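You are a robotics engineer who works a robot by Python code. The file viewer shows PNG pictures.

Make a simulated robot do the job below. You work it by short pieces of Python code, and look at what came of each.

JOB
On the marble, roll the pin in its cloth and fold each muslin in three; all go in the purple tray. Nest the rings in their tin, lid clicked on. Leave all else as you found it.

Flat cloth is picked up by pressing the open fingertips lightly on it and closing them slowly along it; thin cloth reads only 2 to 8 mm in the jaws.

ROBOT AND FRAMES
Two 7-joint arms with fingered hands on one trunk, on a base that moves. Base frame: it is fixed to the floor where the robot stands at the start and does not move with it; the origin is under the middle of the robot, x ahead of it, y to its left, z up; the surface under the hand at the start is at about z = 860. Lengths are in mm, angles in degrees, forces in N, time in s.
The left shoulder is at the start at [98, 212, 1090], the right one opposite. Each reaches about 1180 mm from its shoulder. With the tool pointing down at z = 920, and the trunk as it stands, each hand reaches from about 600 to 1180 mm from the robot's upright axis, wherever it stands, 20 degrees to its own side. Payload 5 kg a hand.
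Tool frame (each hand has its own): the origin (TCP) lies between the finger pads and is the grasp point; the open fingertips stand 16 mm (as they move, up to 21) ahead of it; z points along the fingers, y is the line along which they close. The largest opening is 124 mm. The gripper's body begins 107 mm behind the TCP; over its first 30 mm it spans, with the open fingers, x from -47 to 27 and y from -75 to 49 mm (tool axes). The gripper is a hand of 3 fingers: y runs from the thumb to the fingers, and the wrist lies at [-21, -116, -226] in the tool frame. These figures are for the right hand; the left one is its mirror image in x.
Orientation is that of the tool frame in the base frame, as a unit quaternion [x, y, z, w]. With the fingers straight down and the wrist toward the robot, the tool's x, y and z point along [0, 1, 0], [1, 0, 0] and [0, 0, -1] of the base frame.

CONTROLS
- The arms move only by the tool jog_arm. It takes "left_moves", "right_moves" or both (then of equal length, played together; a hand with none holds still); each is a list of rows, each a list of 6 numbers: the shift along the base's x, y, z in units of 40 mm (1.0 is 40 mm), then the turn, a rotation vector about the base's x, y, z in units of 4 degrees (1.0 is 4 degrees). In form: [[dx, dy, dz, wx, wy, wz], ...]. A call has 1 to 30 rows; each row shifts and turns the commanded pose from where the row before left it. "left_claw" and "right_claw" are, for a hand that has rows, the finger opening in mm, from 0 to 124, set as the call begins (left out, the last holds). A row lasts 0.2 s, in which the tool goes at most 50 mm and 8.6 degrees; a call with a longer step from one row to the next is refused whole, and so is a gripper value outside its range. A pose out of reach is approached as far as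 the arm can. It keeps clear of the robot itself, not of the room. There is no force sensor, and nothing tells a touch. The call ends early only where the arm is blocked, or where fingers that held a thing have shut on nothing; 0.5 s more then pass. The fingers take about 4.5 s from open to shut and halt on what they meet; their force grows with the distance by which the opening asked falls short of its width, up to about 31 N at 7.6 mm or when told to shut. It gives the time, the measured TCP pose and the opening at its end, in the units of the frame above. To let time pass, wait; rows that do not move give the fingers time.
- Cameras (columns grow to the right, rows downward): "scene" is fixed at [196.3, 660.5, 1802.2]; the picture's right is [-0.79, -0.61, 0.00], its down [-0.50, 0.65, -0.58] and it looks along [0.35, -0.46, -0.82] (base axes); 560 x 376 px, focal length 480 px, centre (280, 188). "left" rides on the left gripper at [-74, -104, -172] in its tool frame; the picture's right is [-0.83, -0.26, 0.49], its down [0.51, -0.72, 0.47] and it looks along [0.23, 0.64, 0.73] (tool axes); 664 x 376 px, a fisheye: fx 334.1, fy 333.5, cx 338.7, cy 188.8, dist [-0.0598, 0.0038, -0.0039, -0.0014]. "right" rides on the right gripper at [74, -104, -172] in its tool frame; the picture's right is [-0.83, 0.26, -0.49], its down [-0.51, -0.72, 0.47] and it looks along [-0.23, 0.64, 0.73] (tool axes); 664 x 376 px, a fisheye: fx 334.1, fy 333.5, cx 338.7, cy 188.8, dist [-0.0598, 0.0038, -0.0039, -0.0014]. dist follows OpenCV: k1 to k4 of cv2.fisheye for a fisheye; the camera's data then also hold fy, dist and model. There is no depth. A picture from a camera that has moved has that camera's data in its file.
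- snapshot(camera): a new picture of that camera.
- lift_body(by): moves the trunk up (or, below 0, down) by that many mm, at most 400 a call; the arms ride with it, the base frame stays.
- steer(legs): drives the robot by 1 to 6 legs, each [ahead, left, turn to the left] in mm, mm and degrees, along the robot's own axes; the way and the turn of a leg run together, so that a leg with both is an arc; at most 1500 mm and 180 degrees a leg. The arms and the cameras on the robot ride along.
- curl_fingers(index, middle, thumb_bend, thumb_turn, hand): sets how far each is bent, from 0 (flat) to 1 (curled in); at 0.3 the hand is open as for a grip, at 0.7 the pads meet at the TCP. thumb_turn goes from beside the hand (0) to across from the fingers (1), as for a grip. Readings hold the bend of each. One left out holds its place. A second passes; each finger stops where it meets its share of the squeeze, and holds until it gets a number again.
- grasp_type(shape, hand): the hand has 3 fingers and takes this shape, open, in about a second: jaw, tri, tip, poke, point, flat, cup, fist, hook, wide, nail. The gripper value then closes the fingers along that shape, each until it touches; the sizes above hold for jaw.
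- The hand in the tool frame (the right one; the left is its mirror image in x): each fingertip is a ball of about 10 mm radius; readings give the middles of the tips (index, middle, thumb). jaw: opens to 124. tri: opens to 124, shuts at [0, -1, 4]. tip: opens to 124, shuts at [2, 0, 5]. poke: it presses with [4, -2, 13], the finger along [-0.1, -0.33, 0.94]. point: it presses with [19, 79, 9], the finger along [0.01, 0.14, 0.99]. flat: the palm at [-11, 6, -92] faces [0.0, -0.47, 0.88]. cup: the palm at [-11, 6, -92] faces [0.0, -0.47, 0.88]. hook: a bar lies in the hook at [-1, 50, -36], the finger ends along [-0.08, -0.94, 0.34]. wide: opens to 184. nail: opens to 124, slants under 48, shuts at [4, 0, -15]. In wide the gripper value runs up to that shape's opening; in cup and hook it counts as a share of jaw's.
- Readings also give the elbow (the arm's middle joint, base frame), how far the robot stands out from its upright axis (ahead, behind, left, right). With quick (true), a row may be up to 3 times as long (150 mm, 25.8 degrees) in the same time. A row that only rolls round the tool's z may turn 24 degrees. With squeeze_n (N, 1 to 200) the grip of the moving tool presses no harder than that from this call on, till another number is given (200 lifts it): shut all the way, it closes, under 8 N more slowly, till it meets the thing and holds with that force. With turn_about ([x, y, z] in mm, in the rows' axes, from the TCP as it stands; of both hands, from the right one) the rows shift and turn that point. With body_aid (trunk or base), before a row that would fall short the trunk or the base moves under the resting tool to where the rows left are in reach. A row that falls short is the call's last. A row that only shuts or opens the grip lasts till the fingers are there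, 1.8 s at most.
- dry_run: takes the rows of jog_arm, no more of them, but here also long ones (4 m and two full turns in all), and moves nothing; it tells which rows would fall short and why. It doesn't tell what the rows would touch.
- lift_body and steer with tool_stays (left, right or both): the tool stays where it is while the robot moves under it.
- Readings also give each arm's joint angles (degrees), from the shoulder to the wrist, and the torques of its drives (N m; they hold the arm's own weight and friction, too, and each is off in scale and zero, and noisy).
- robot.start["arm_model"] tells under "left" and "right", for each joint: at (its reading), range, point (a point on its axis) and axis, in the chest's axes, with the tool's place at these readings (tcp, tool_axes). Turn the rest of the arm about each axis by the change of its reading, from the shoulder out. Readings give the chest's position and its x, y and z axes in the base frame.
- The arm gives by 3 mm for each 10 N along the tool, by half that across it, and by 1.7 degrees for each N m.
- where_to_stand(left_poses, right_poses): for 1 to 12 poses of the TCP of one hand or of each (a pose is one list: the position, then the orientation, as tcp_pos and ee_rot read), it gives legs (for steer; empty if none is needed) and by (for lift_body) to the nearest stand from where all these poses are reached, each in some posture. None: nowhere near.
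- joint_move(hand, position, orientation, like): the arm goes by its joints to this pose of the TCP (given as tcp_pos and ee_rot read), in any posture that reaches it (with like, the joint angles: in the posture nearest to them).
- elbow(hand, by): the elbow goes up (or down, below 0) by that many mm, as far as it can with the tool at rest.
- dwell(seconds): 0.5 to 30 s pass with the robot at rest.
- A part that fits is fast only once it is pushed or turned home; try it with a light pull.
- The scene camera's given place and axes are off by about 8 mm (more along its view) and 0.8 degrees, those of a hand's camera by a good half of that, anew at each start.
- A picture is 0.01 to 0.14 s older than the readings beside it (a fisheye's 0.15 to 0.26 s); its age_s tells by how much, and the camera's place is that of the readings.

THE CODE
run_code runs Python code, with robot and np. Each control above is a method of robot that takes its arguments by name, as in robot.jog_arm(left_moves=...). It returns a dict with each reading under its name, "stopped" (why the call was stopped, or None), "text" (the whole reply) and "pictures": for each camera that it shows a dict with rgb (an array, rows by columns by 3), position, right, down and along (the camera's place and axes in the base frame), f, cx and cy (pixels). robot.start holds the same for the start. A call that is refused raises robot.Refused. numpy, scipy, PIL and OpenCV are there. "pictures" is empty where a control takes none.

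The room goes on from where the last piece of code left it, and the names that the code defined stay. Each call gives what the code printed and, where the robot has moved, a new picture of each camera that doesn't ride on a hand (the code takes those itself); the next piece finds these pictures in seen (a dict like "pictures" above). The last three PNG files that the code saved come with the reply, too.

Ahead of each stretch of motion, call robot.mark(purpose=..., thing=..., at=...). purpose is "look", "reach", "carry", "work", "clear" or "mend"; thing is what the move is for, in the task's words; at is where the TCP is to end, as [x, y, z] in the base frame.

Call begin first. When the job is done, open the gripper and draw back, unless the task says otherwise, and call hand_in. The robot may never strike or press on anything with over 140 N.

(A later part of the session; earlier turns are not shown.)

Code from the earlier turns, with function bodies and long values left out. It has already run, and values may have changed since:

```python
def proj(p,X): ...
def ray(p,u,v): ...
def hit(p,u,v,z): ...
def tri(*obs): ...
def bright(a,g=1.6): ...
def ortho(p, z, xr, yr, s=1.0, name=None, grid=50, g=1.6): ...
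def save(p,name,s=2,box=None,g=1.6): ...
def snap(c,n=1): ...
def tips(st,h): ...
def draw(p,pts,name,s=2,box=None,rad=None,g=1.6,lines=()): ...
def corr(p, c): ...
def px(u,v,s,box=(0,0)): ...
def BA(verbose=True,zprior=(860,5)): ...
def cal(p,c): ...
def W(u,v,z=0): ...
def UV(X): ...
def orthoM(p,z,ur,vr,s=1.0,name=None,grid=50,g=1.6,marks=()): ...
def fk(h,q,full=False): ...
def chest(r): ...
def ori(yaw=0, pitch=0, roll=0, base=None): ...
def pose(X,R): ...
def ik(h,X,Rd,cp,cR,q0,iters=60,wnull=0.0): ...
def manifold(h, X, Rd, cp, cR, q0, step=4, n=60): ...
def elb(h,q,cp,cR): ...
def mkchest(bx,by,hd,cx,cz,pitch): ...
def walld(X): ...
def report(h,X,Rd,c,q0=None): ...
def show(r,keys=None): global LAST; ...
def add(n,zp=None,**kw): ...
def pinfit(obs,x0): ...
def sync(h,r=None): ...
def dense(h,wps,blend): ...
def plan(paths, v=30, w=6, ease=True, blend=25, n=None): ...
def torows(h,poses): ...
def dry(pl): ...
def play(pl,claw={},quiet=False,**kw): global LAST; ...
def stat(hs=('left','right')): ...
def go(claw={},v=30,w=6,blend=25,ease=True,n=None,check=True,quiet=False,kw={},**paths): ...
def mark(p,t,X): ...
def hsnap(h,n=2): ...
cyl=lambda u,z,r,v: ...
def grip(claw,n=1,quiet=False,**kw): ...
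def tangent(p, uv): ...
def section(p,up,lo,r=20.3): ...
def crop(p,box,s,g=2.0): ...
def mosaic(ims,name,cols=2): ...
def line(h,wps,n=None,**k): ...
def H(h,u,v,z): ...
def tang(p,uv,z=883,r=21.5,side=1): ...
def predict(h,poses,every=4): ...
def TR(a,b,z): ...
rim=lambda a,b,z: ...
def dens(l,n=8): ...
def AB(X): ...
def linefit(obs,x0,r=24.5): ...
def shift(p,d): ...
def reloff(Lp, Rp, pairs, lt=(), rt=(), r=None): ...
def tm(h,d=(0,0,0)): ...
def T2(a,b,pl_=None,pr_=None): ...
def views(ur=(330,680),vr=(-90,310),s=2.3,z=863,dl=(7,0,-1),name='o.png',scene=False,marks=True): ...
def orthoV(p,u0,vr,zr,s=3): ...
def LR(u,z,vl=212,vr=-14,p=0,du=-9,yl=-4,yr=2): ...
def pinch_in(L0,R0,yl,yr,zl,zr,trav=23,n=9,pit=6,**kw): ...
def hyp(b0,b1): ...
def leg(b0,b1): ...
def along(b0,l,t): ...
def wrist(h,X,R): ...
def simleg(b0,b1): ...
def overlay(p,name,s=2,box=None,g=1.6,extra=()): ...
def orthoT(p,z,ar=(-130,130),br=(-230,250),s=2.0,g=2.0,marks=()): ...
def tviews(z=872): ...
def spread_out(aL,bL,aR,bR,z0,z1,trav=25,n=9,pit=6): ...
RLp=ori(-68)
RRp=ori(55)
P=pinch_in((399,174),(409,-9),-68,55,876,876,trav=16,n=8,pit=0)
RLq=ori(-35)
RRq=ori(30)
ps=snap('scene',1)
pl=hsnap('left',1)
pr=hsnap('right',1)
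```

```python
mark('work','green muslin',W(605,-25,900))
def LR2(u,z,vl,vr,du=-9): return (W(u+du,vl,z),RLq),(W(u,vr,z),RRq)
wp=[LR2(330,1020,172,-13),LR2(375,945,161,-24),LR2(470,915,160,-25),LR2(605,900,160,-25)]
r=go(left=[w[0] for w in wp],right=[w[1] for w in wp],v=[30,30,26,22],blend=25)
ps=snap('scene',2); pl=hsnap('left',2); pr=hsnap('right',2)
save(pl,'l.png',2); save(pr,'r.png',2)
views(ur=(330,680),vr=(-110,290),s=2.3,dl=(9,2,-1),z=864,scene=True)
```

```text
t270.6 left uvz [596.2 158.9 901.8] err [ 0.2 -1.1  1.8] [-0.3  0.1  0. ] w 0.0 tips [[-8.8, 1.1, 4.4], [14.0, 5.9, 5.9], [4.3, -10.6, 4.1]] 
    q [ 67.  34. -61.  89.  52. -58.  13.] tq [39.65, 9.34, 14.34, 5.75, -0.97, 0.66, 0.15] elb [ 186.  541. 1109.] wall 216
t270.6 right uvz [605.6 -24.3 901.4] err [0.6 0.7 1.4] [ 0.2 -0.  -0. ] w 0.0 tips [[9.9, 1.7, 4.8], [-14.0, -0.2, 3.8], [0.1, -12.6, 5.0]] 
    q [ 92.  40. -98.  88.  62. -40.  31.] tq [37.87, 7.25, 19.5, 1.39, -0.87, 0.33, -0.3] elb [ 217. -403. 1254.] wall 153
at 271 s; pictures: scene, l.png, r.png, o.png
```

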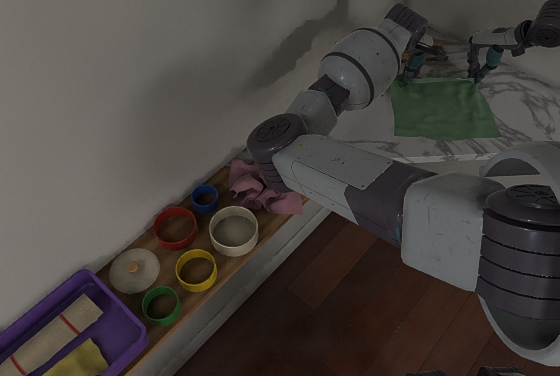

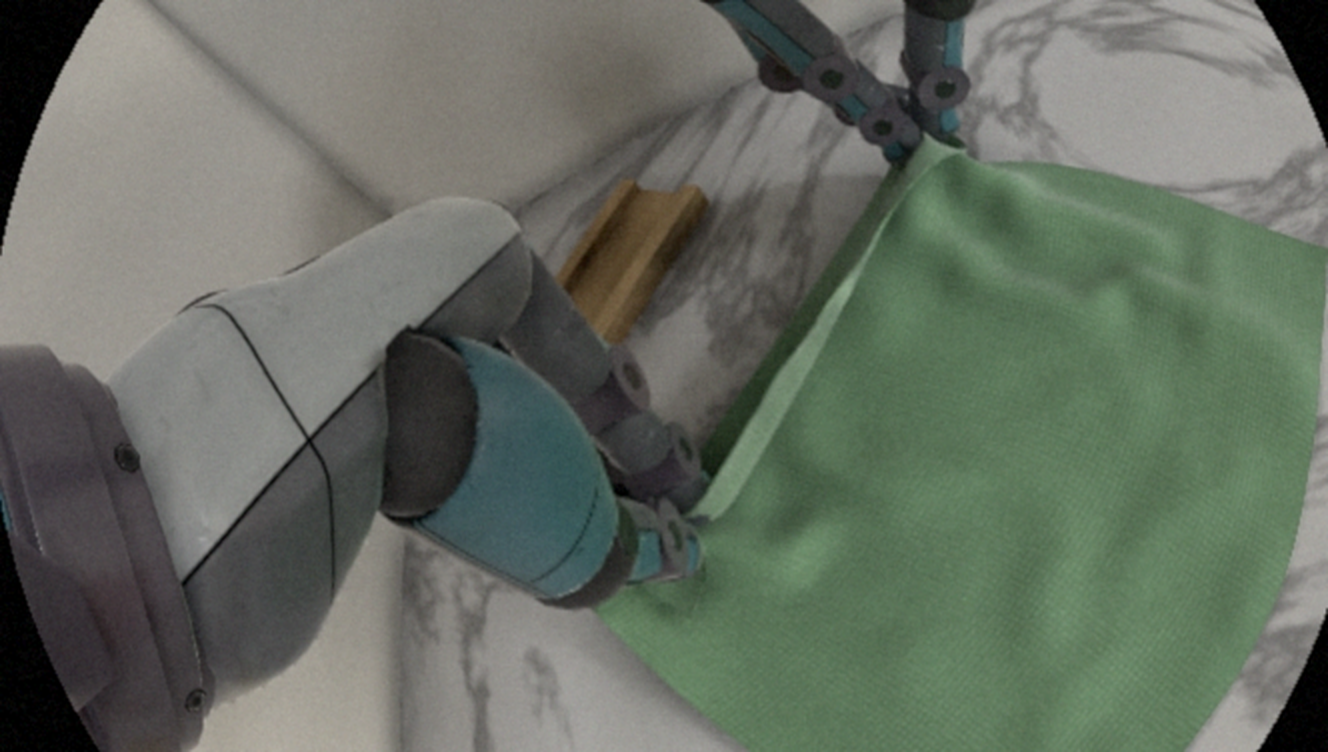

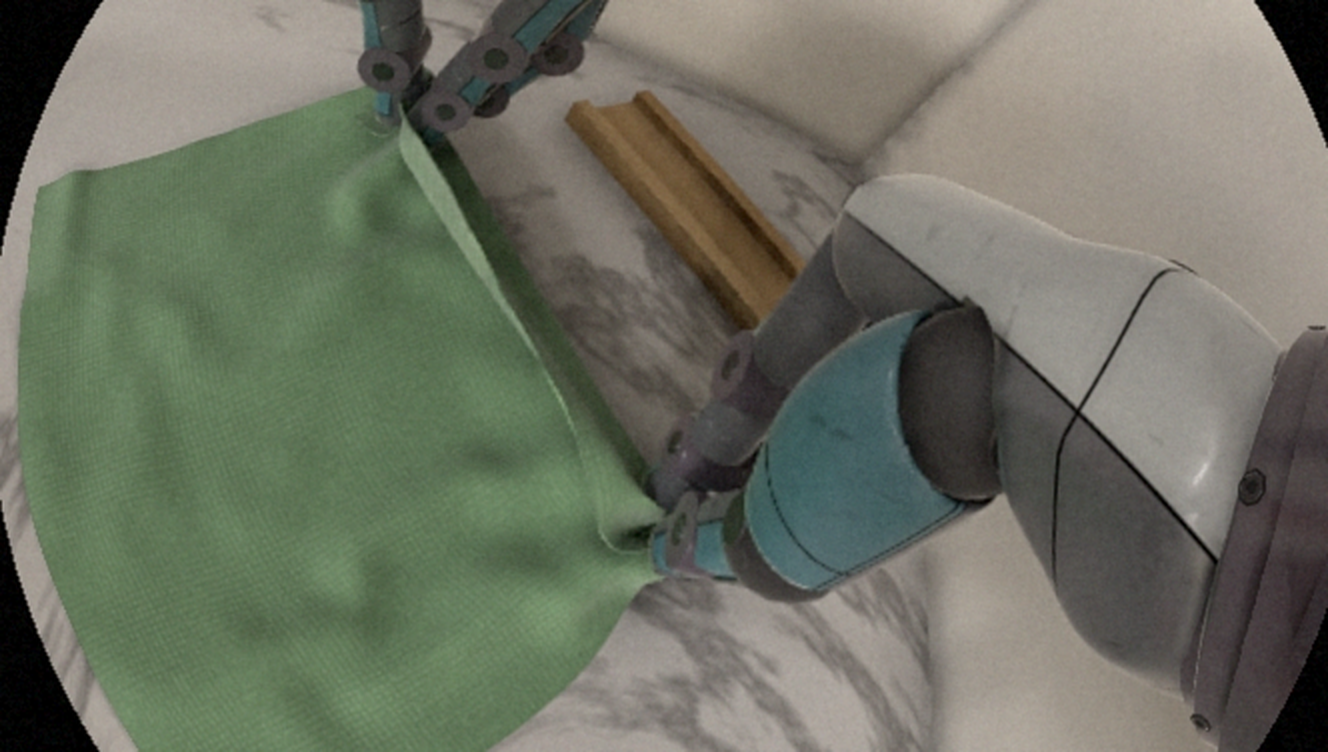

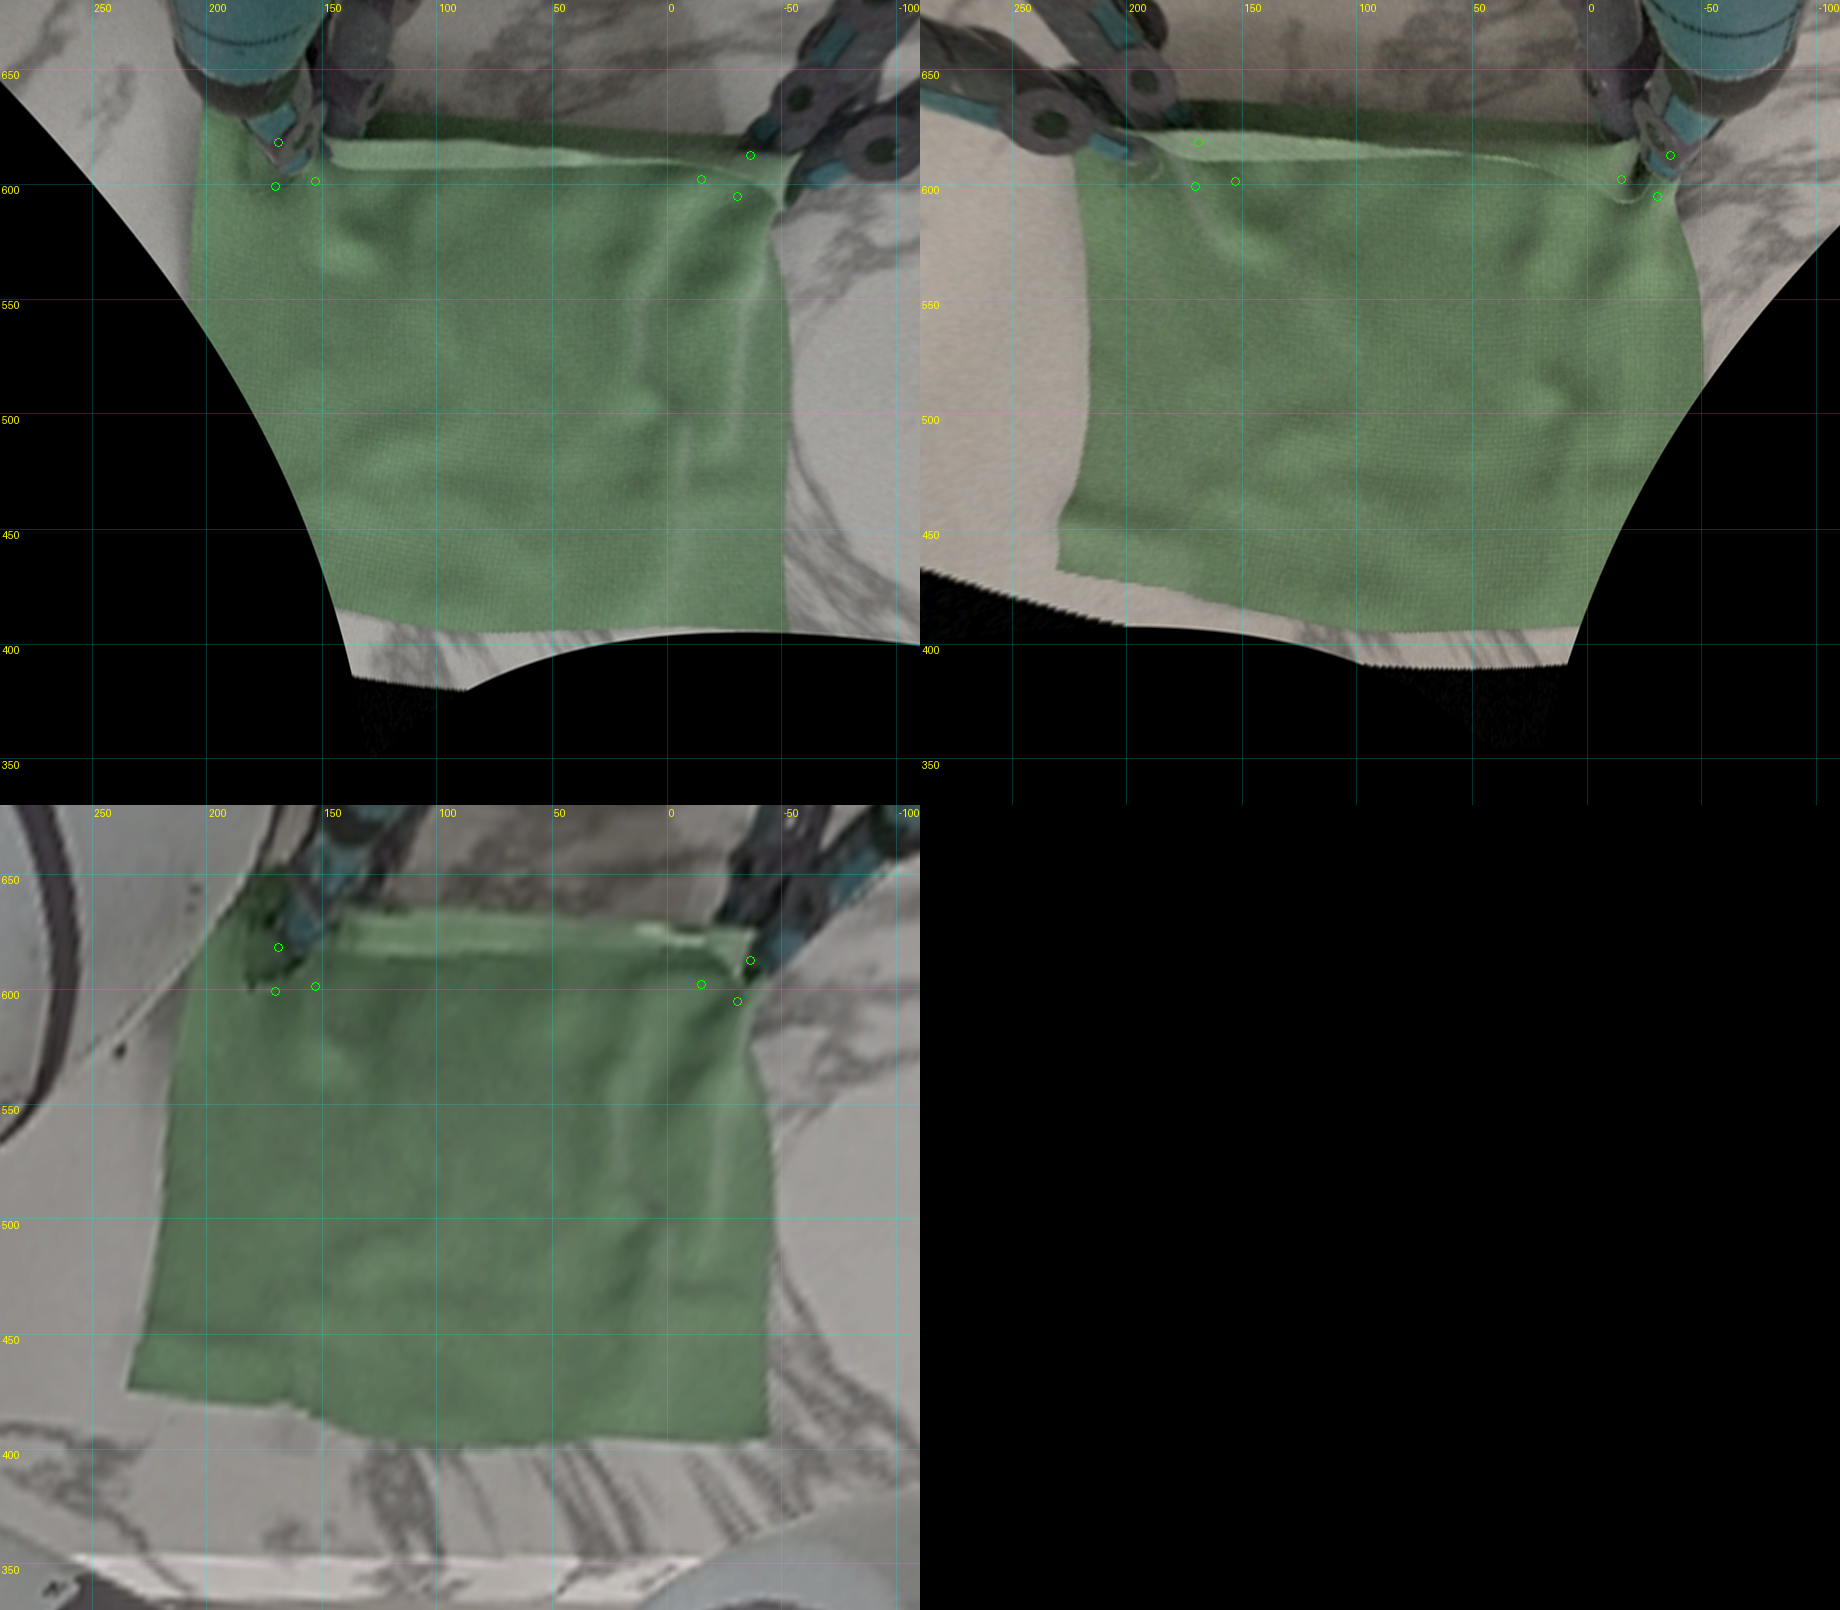

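```python
mark('reach','green muslin',W(496,-26,895))
RLp=ori(-7); RRp=ori(-2)
r=go(left=[(W(602,159,894),RLq),(W(606,159,897),RLq),(W(600,165,935),ori(-30)),(W(540,186,930),ori(-13)),(W(514,191,900),RLp)],
     right=[(W(611,-24,893),RRq),(W(615,-24,896),RRq),(W(606,-25,935),ori(25)),(W(526,-26,930),ori(4)),(W(496,-26,900),RRp)],claw={'left':44,'right':44},v=[3.5,2,18,28,18],w=7,blend=10)
ps=snap('scene',2); pl=hsnap('left',2); pr=hsnap('right',2)
save(pl,'l.png',2); save(pr,'r.png',2)
views(ur=(350,680),vr=(-110,290),s=2.3,dl=(9,2,-1),z=864)
```

```text
t273.9 left uvz [514.9 191.  901. ] err [ 0.9 -0.   1. ] [-0.2 -0.1  0. ] w 43.8 tips [[-9.4, 32.8, 5.3], [16.4, 31.8, 5.2], [0.0, -32.4, 4.4]] 
    q [ 59.  39. -59. 107.  29. -74.  52.] tq [34.07, 8.55, 14.08, 8.29, -0.87, 1.15, 0.19] elb [ 135.  577. 1081.] wall 227
t273.9 right uvz [496.3 -26.8 900.1] err [ 0.3 -0.8  0.1] [ 0.2 -0.4  0.1] w 44.1 tips [[8.2, 32.1, 5.2], [-16.5, 31.4, 5.2], [-0.2, -33.0, 3.0]] 
    q [ 86.  44. -95. 110.  34. -68.  81.] tq [32.21, 4.26, 18.75, 5.04, -1.23, 0.52, -0.04] elb [ 186. -432. 1226.] wall 155
at 274 s; pictures: scene, l.png, r.png, o.png
```

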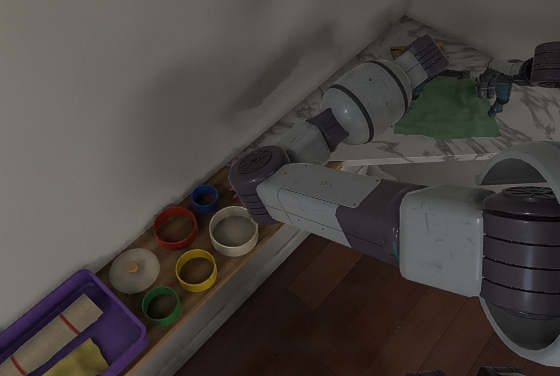

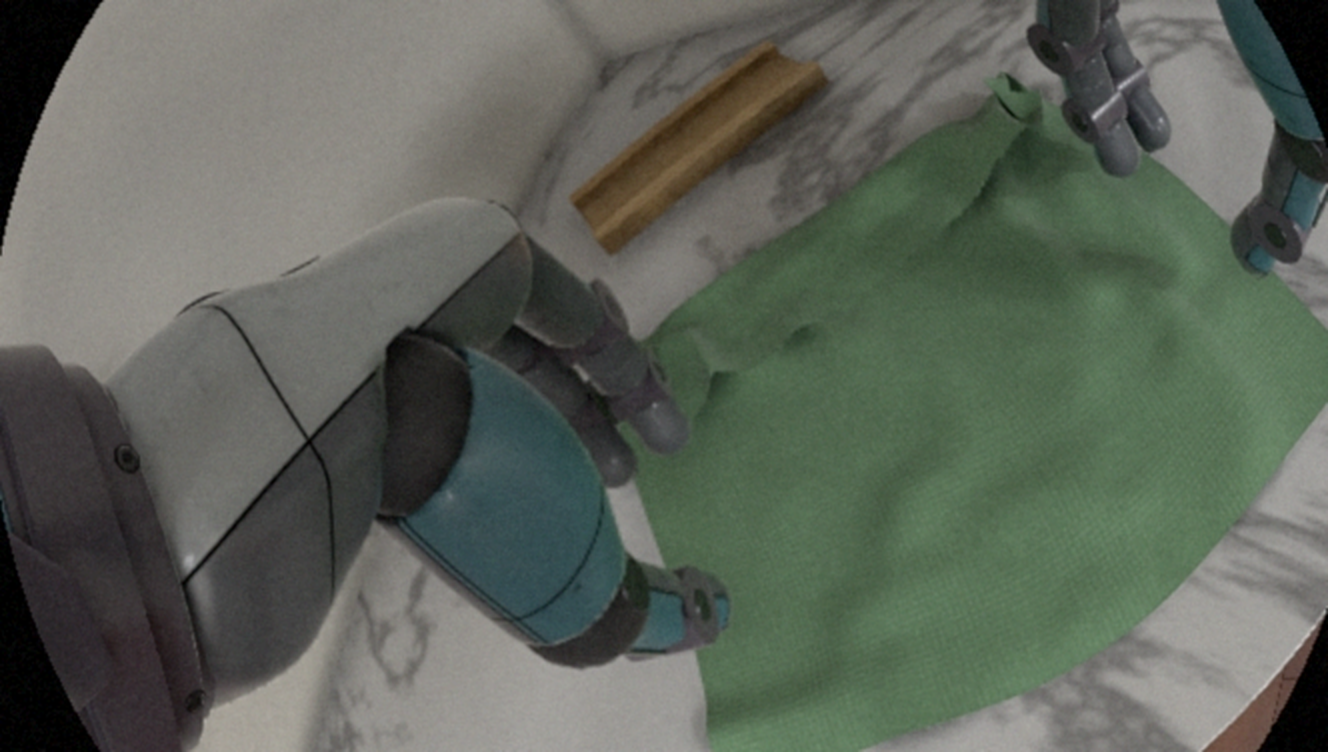

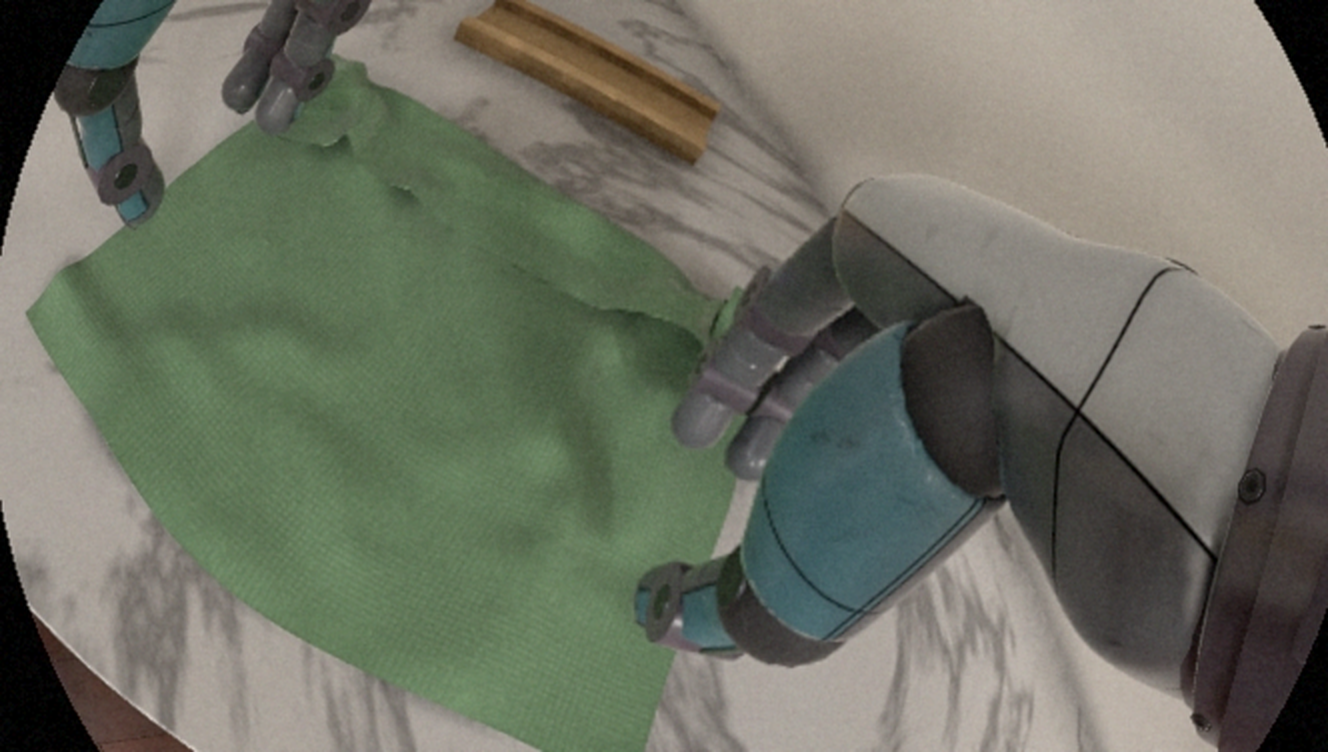

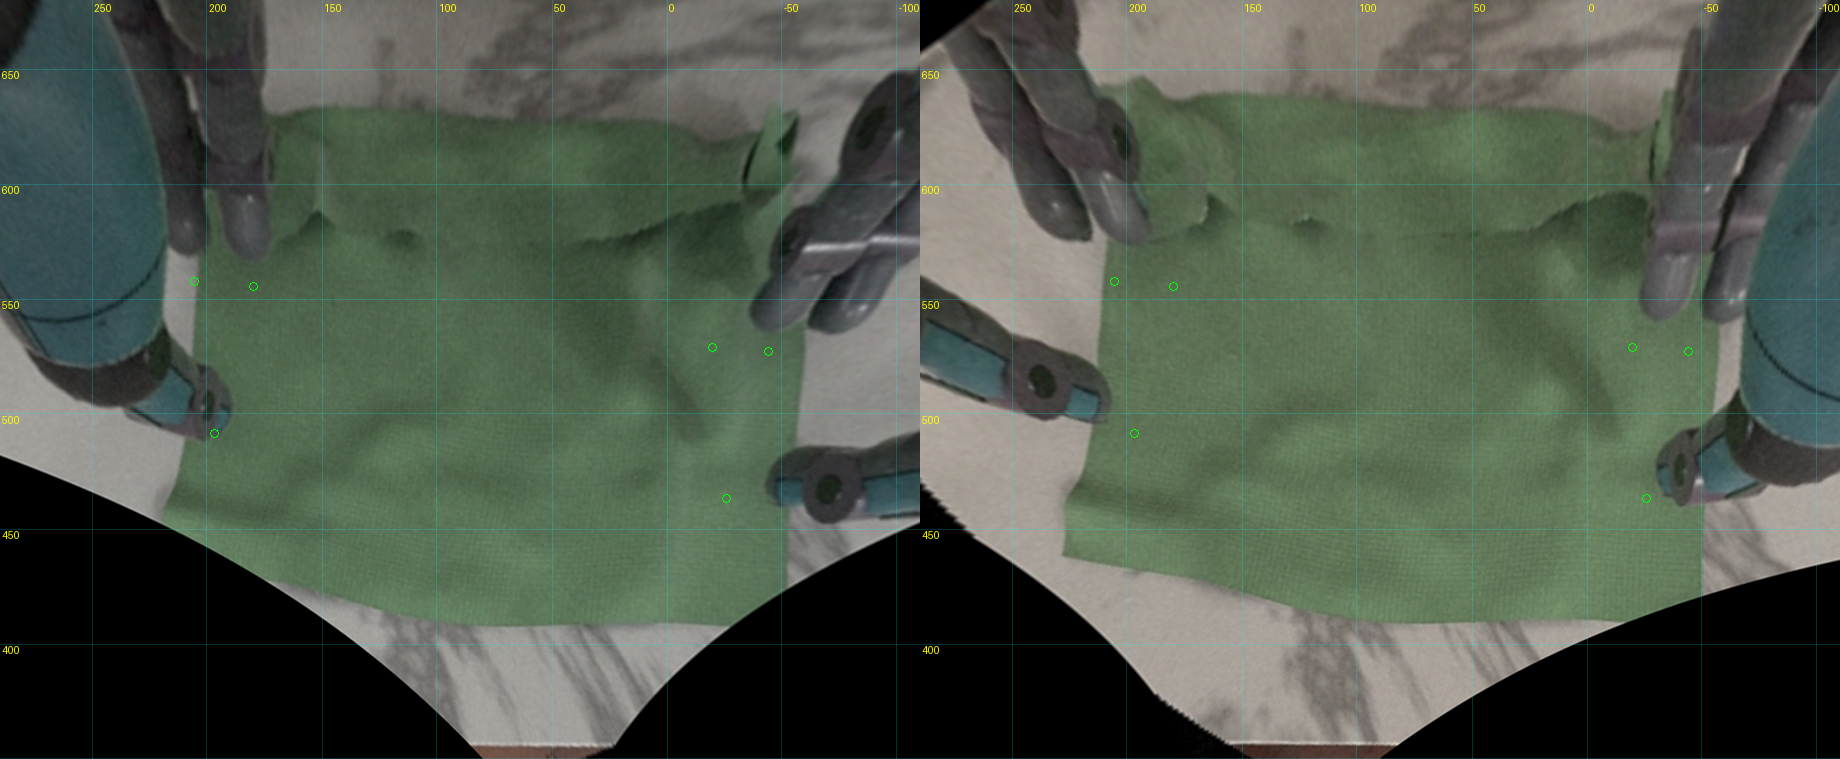

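```python
r=go(left=[(W(519,182,887),RLp),(W(519,182,876.5),RLp)],right=[(W(499,-29,887),RRp),(W(499,-29,876),RRp)],v=[14,8],blend=5)
r=grip({'left':0,'right':0},n=8,squeeze_n=25)
pl=hsnap('left',2); pr=hsnap('right',2)
save(pl,'l.png',2); save(pr,'r.png',2)
```

```text
t275.0 left uvz [518.5 181.4 878.3] err [-0.5 -0.6  1.8] [-0.1  0.2 -0.1] w 43.8 tips [[-9.4, 32.8, 5.3], [16.4, 31.8, 5.2], [-0.3, -32.5, 4.2]] 
    q [ 59.  38. -60. 105.  28. -72.  52.] tq [30.75, 8.84, 11.85, 7.98, -0.35, 0.84, 0.21] elb [ 138.  567. 1073.] wall 232
t275.0 right uvz [499.6 -29.8 879.7] err [ 0.6 -0.8  3.7] [ 0.1 -0.6  0.2] w 44.1 tips [[8.2, 32.1, 5.2], [-16.5, 31.4, 5.2], [-0.2, -33.0, 3.0]] 
    q [ 86.  43. -96. 108.  32. -66.  82.] tq [26.13, 5.1, 14.67, 4.9, -0.18, 0.19, -0.17] elb [ 186. -428. 1219.] wall 157
t279.7 left uvz [519.3 181.7 878.9] err [ 0.3 -0.3  2.4] [-0.2 -0.1 -0.1] w 0.0 tips [[-14.8, 5.5, 5.8], [17.3, 2.0, 4.6], [0.4, -0.8, 2.1]] 
    q [ 59.  38. -60. 105.  28. -72.  52.] tq [30.89, 9.58, 11.4, 5.81, -0.87, 0.01, -0.02] elb [ 138.  567. 1073.] wall 232
t279.7 right uvz [498.7 -28.8 880.1] err [-0.3  0.2  4.1] [ 0.2 -0.3  0.2] w 0.0 tips [[10.2, 2.8, 5.1], [-17.8, 1.4, 4.3], [-0.9, -11.5, 3.6]] 
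    q [ 86.  43. -96. 108.  32. -66.  82.] tq [28.42, 5.31, 15.53, 3.3, -0.83, -0.12, -0.2] elb [ 186. -428. 1219.] wall 157
at 280 s; pictures: scene, l.png, r.png
```

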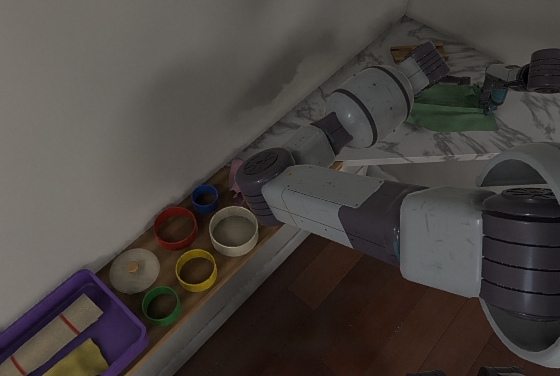

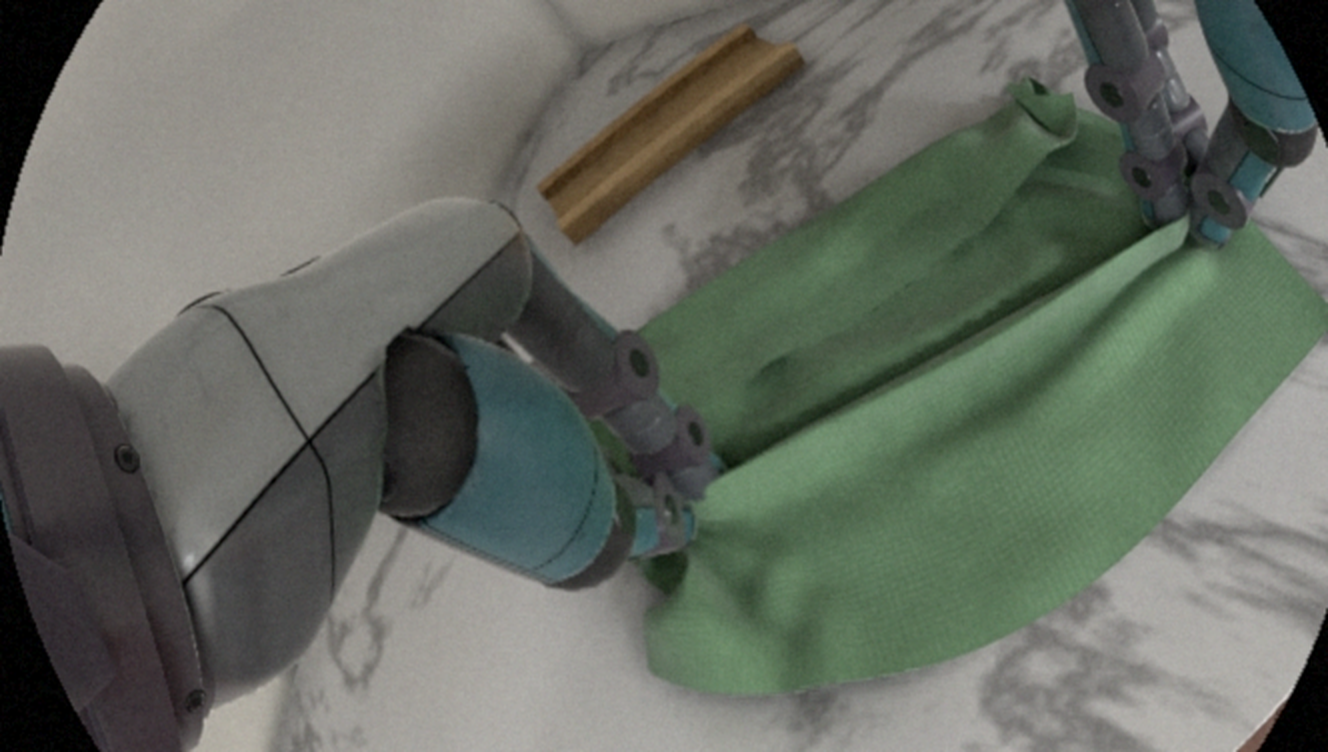

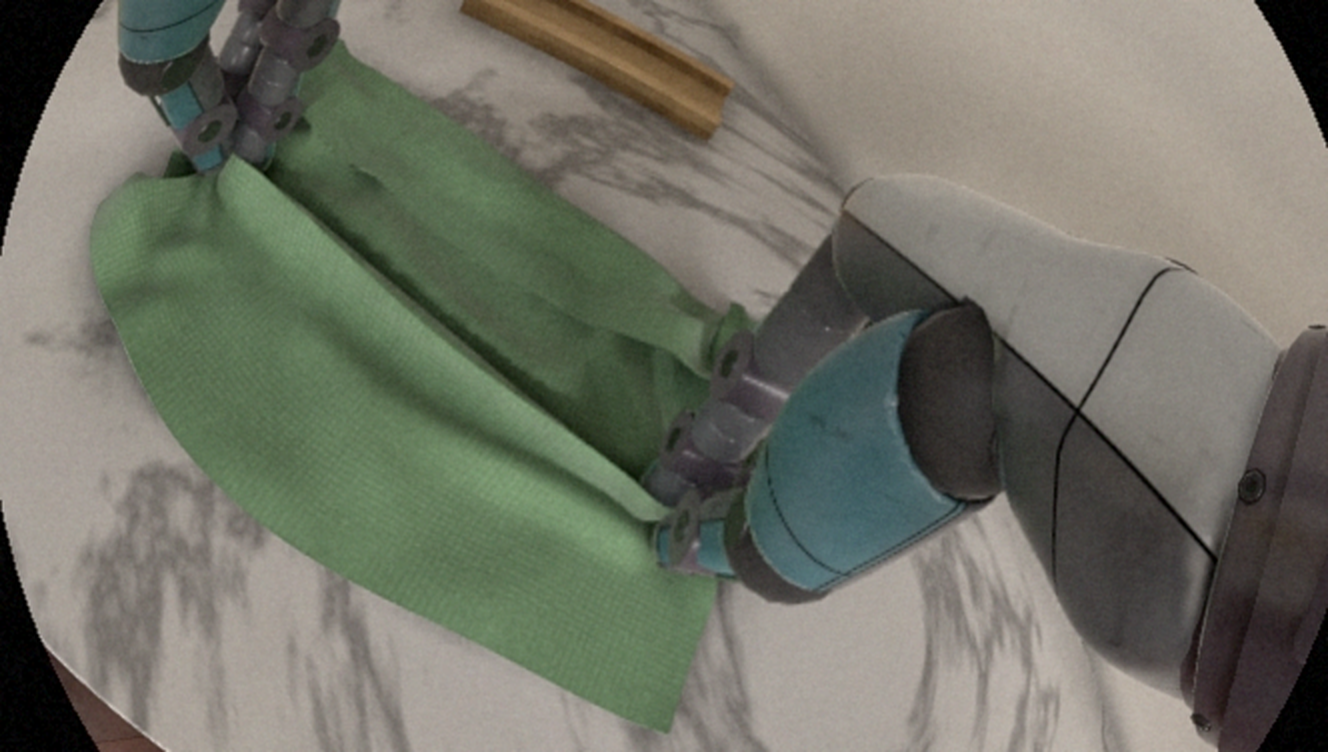

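```python
mark('work','green muslin',W(337,-14,1075))
RLq=ori(-4); RRq=ori(2)
r=go(left=[(W(517,182,900),RLp),(W(450,192,1030),ori(-6)),(W(328,198,1075),RLq)],right=[(W(500,-29,900),RRp),(W(452,-20,1030),ori(0)),(W(337,-14,1075),RRq)],v=[12,28,28])
import time
ps=snap('scene',1); pl=hsnap('left',1); pr=hsnap('right',1)
save(pl,'l.png',2); save(pr,'r.png',2); orthoV(cal(ps,'scene'),337,(-80,280),(840,1120),3).save('o.png')
```

```text
t283.9 left uvz [ 328.6  198.7 1075.1] err [0.6 0.7 0.1] [ 0.   0.1 -0.2] w 0.0 tips [[-8.6, 9.8, 6.5], [17.6, 2.8, 5.4], [1.6, -0.6, 2.0]] 
    q [  64.   47.  -52.  140.   39. -102.   66.] tq [27.03, 10.21, 10.8, 3.26, -1.02, 0.79, 0.28] elb [ 124.  628. 1134.] wall 199
t283.9 right uvz [ 336.1  -14.  1075.9] err [-0.9 -0.   0.9] [ 0.3  0.  -0.1] w 0.0 tips [[10.2, 2.8, 5.1], [-17.8, 1.4, 4.3], [-0.9, -11.5, 3.6]] 
    q [ 97.  52. -89. 139.  46. -86.  86.] tq [25.3, 3.25, 16.93, 2.94, -1.29, 0.28, -0.05] elb [ 156. -479. 1305.] wall 143
at 284 s; pictures: scene, l.png, r.png, o.png
```

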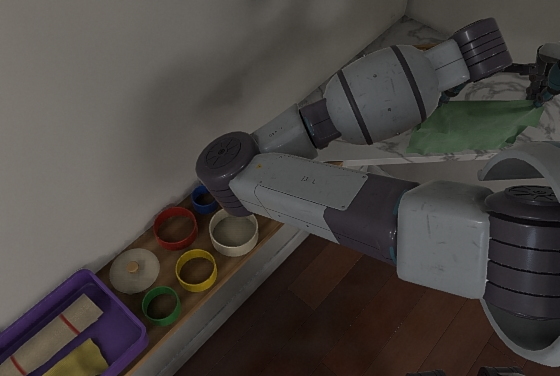

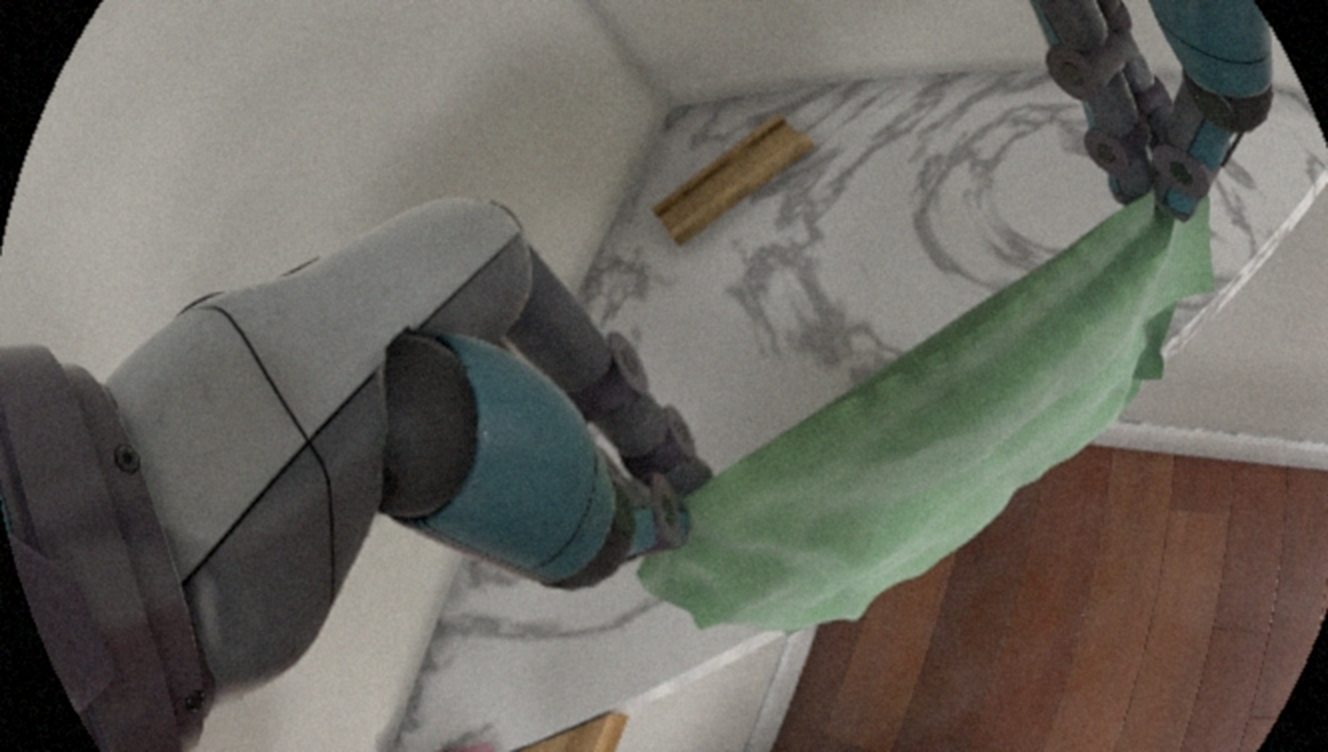

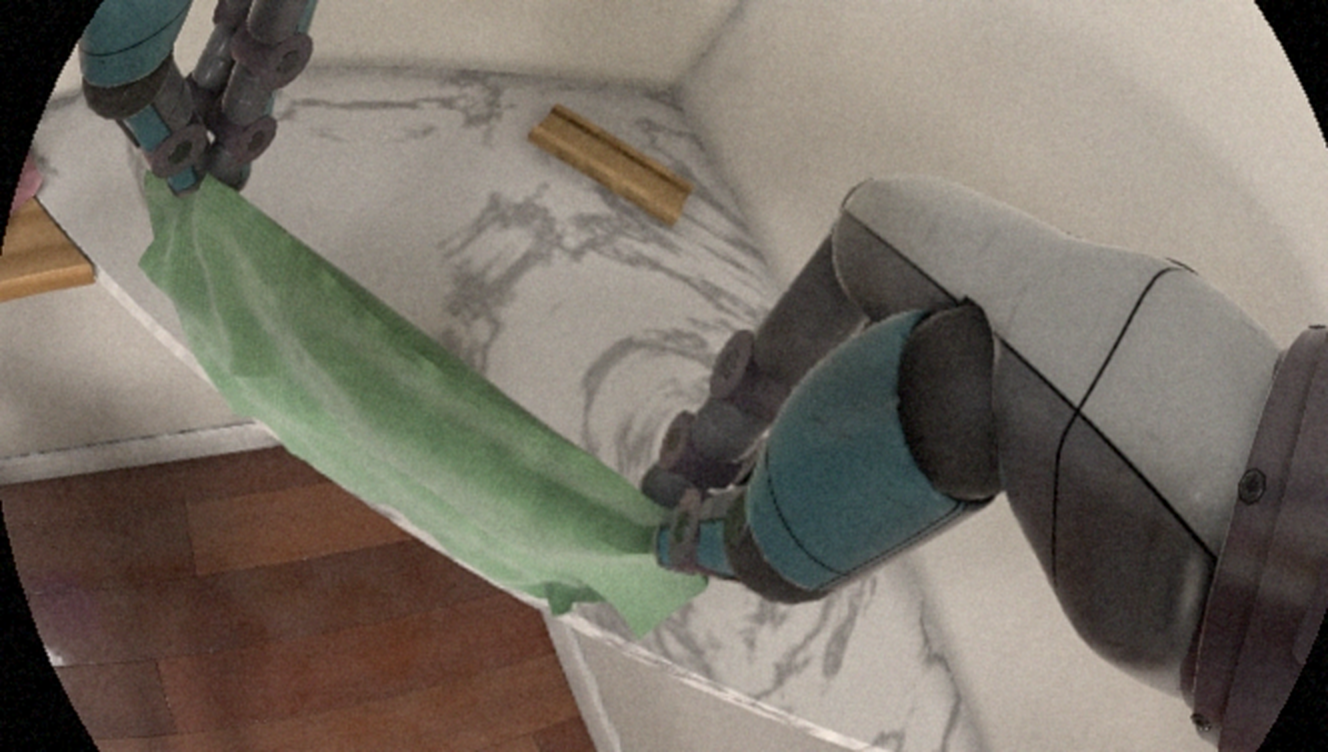

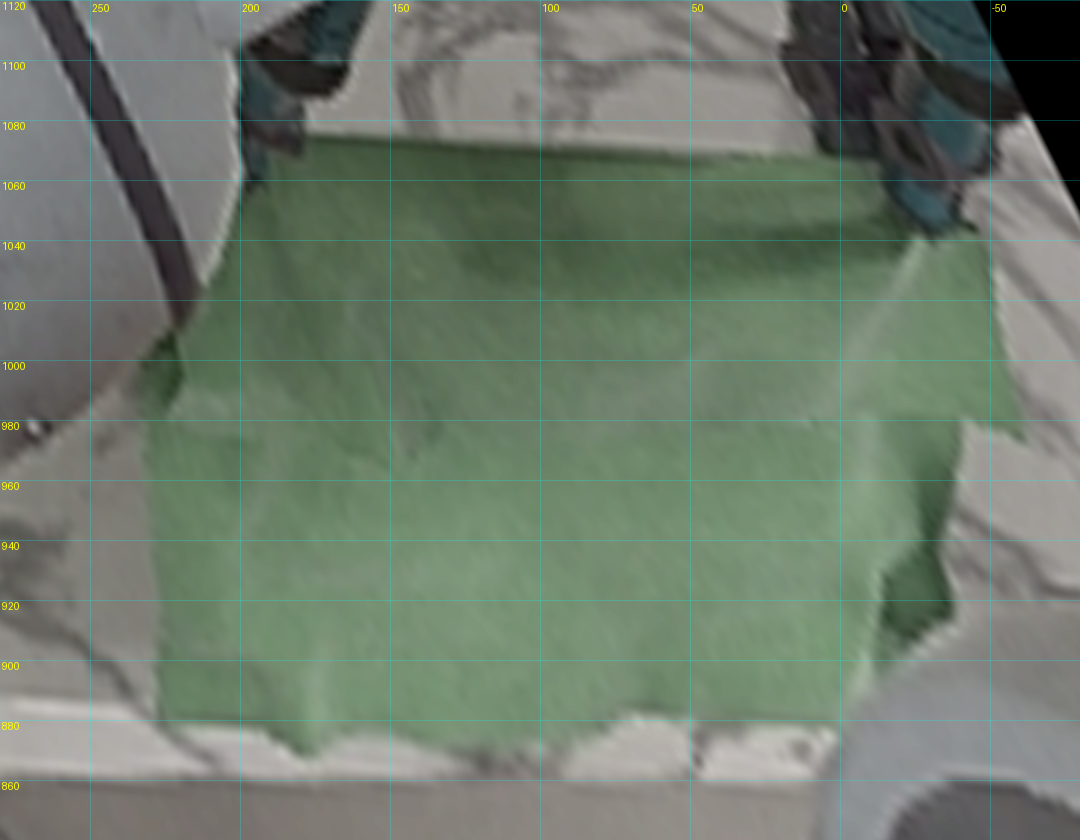

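```python
mark('work','green muslin',W(518,-14,952))
wp=[LR(335,985,199,-14),LR(375,955,199,-14),LR(518,952,199,-14)]
r=go(left=[w[0] for w in wp],right=[w[1] for w in wp],v=[28,24,20],blend=20)
ps=snap('scene',2); pl=hsnap('left',2); pr=hsnap('right',2)
save(pl,'l.png',2); save(pr,'r.png',2)
views(ur=(330,600),dl=(9,2,-1),scene=True)
```

```text
t287.9 left uvz [509.8 198.4 952.2] err [ 0.8 -0.6  0.2] [-0.2 -0.1  0.2] w 0.0 tips [[-8.6, 9.8, 6.5], [17.7, 2.7, 5.5], [1.6, -0.6, 2.0]] 
    q [ 62.  40. -58. 111.  31. -80.  55.] tq [34.77, 9.52, 13.05, 8.29, -0.97, 0.83, 0.08] elb [ 145.  586. 1102.] wall 214
t287.9 right uvz [517.1 -14.8 953. ] err [-0.9 -0.8  1. ] [ 0.1 -0.1  0. ] w 0.0 tips [[10.2, 2.8, 5.1], [-17.8, 1.4, 4.3], [-0.9, -11.5, 3.6]] 
    q [ 91.  43. -94. 109.  40. -68.  75.] tq [32.98, 4.55, 19.84, 4.12, -1.28, 0.42, -0.08] elb [ 198. -426. 1255.] wall 151
at 288 s; pictures: scene, l.png, r.png, o.png
```

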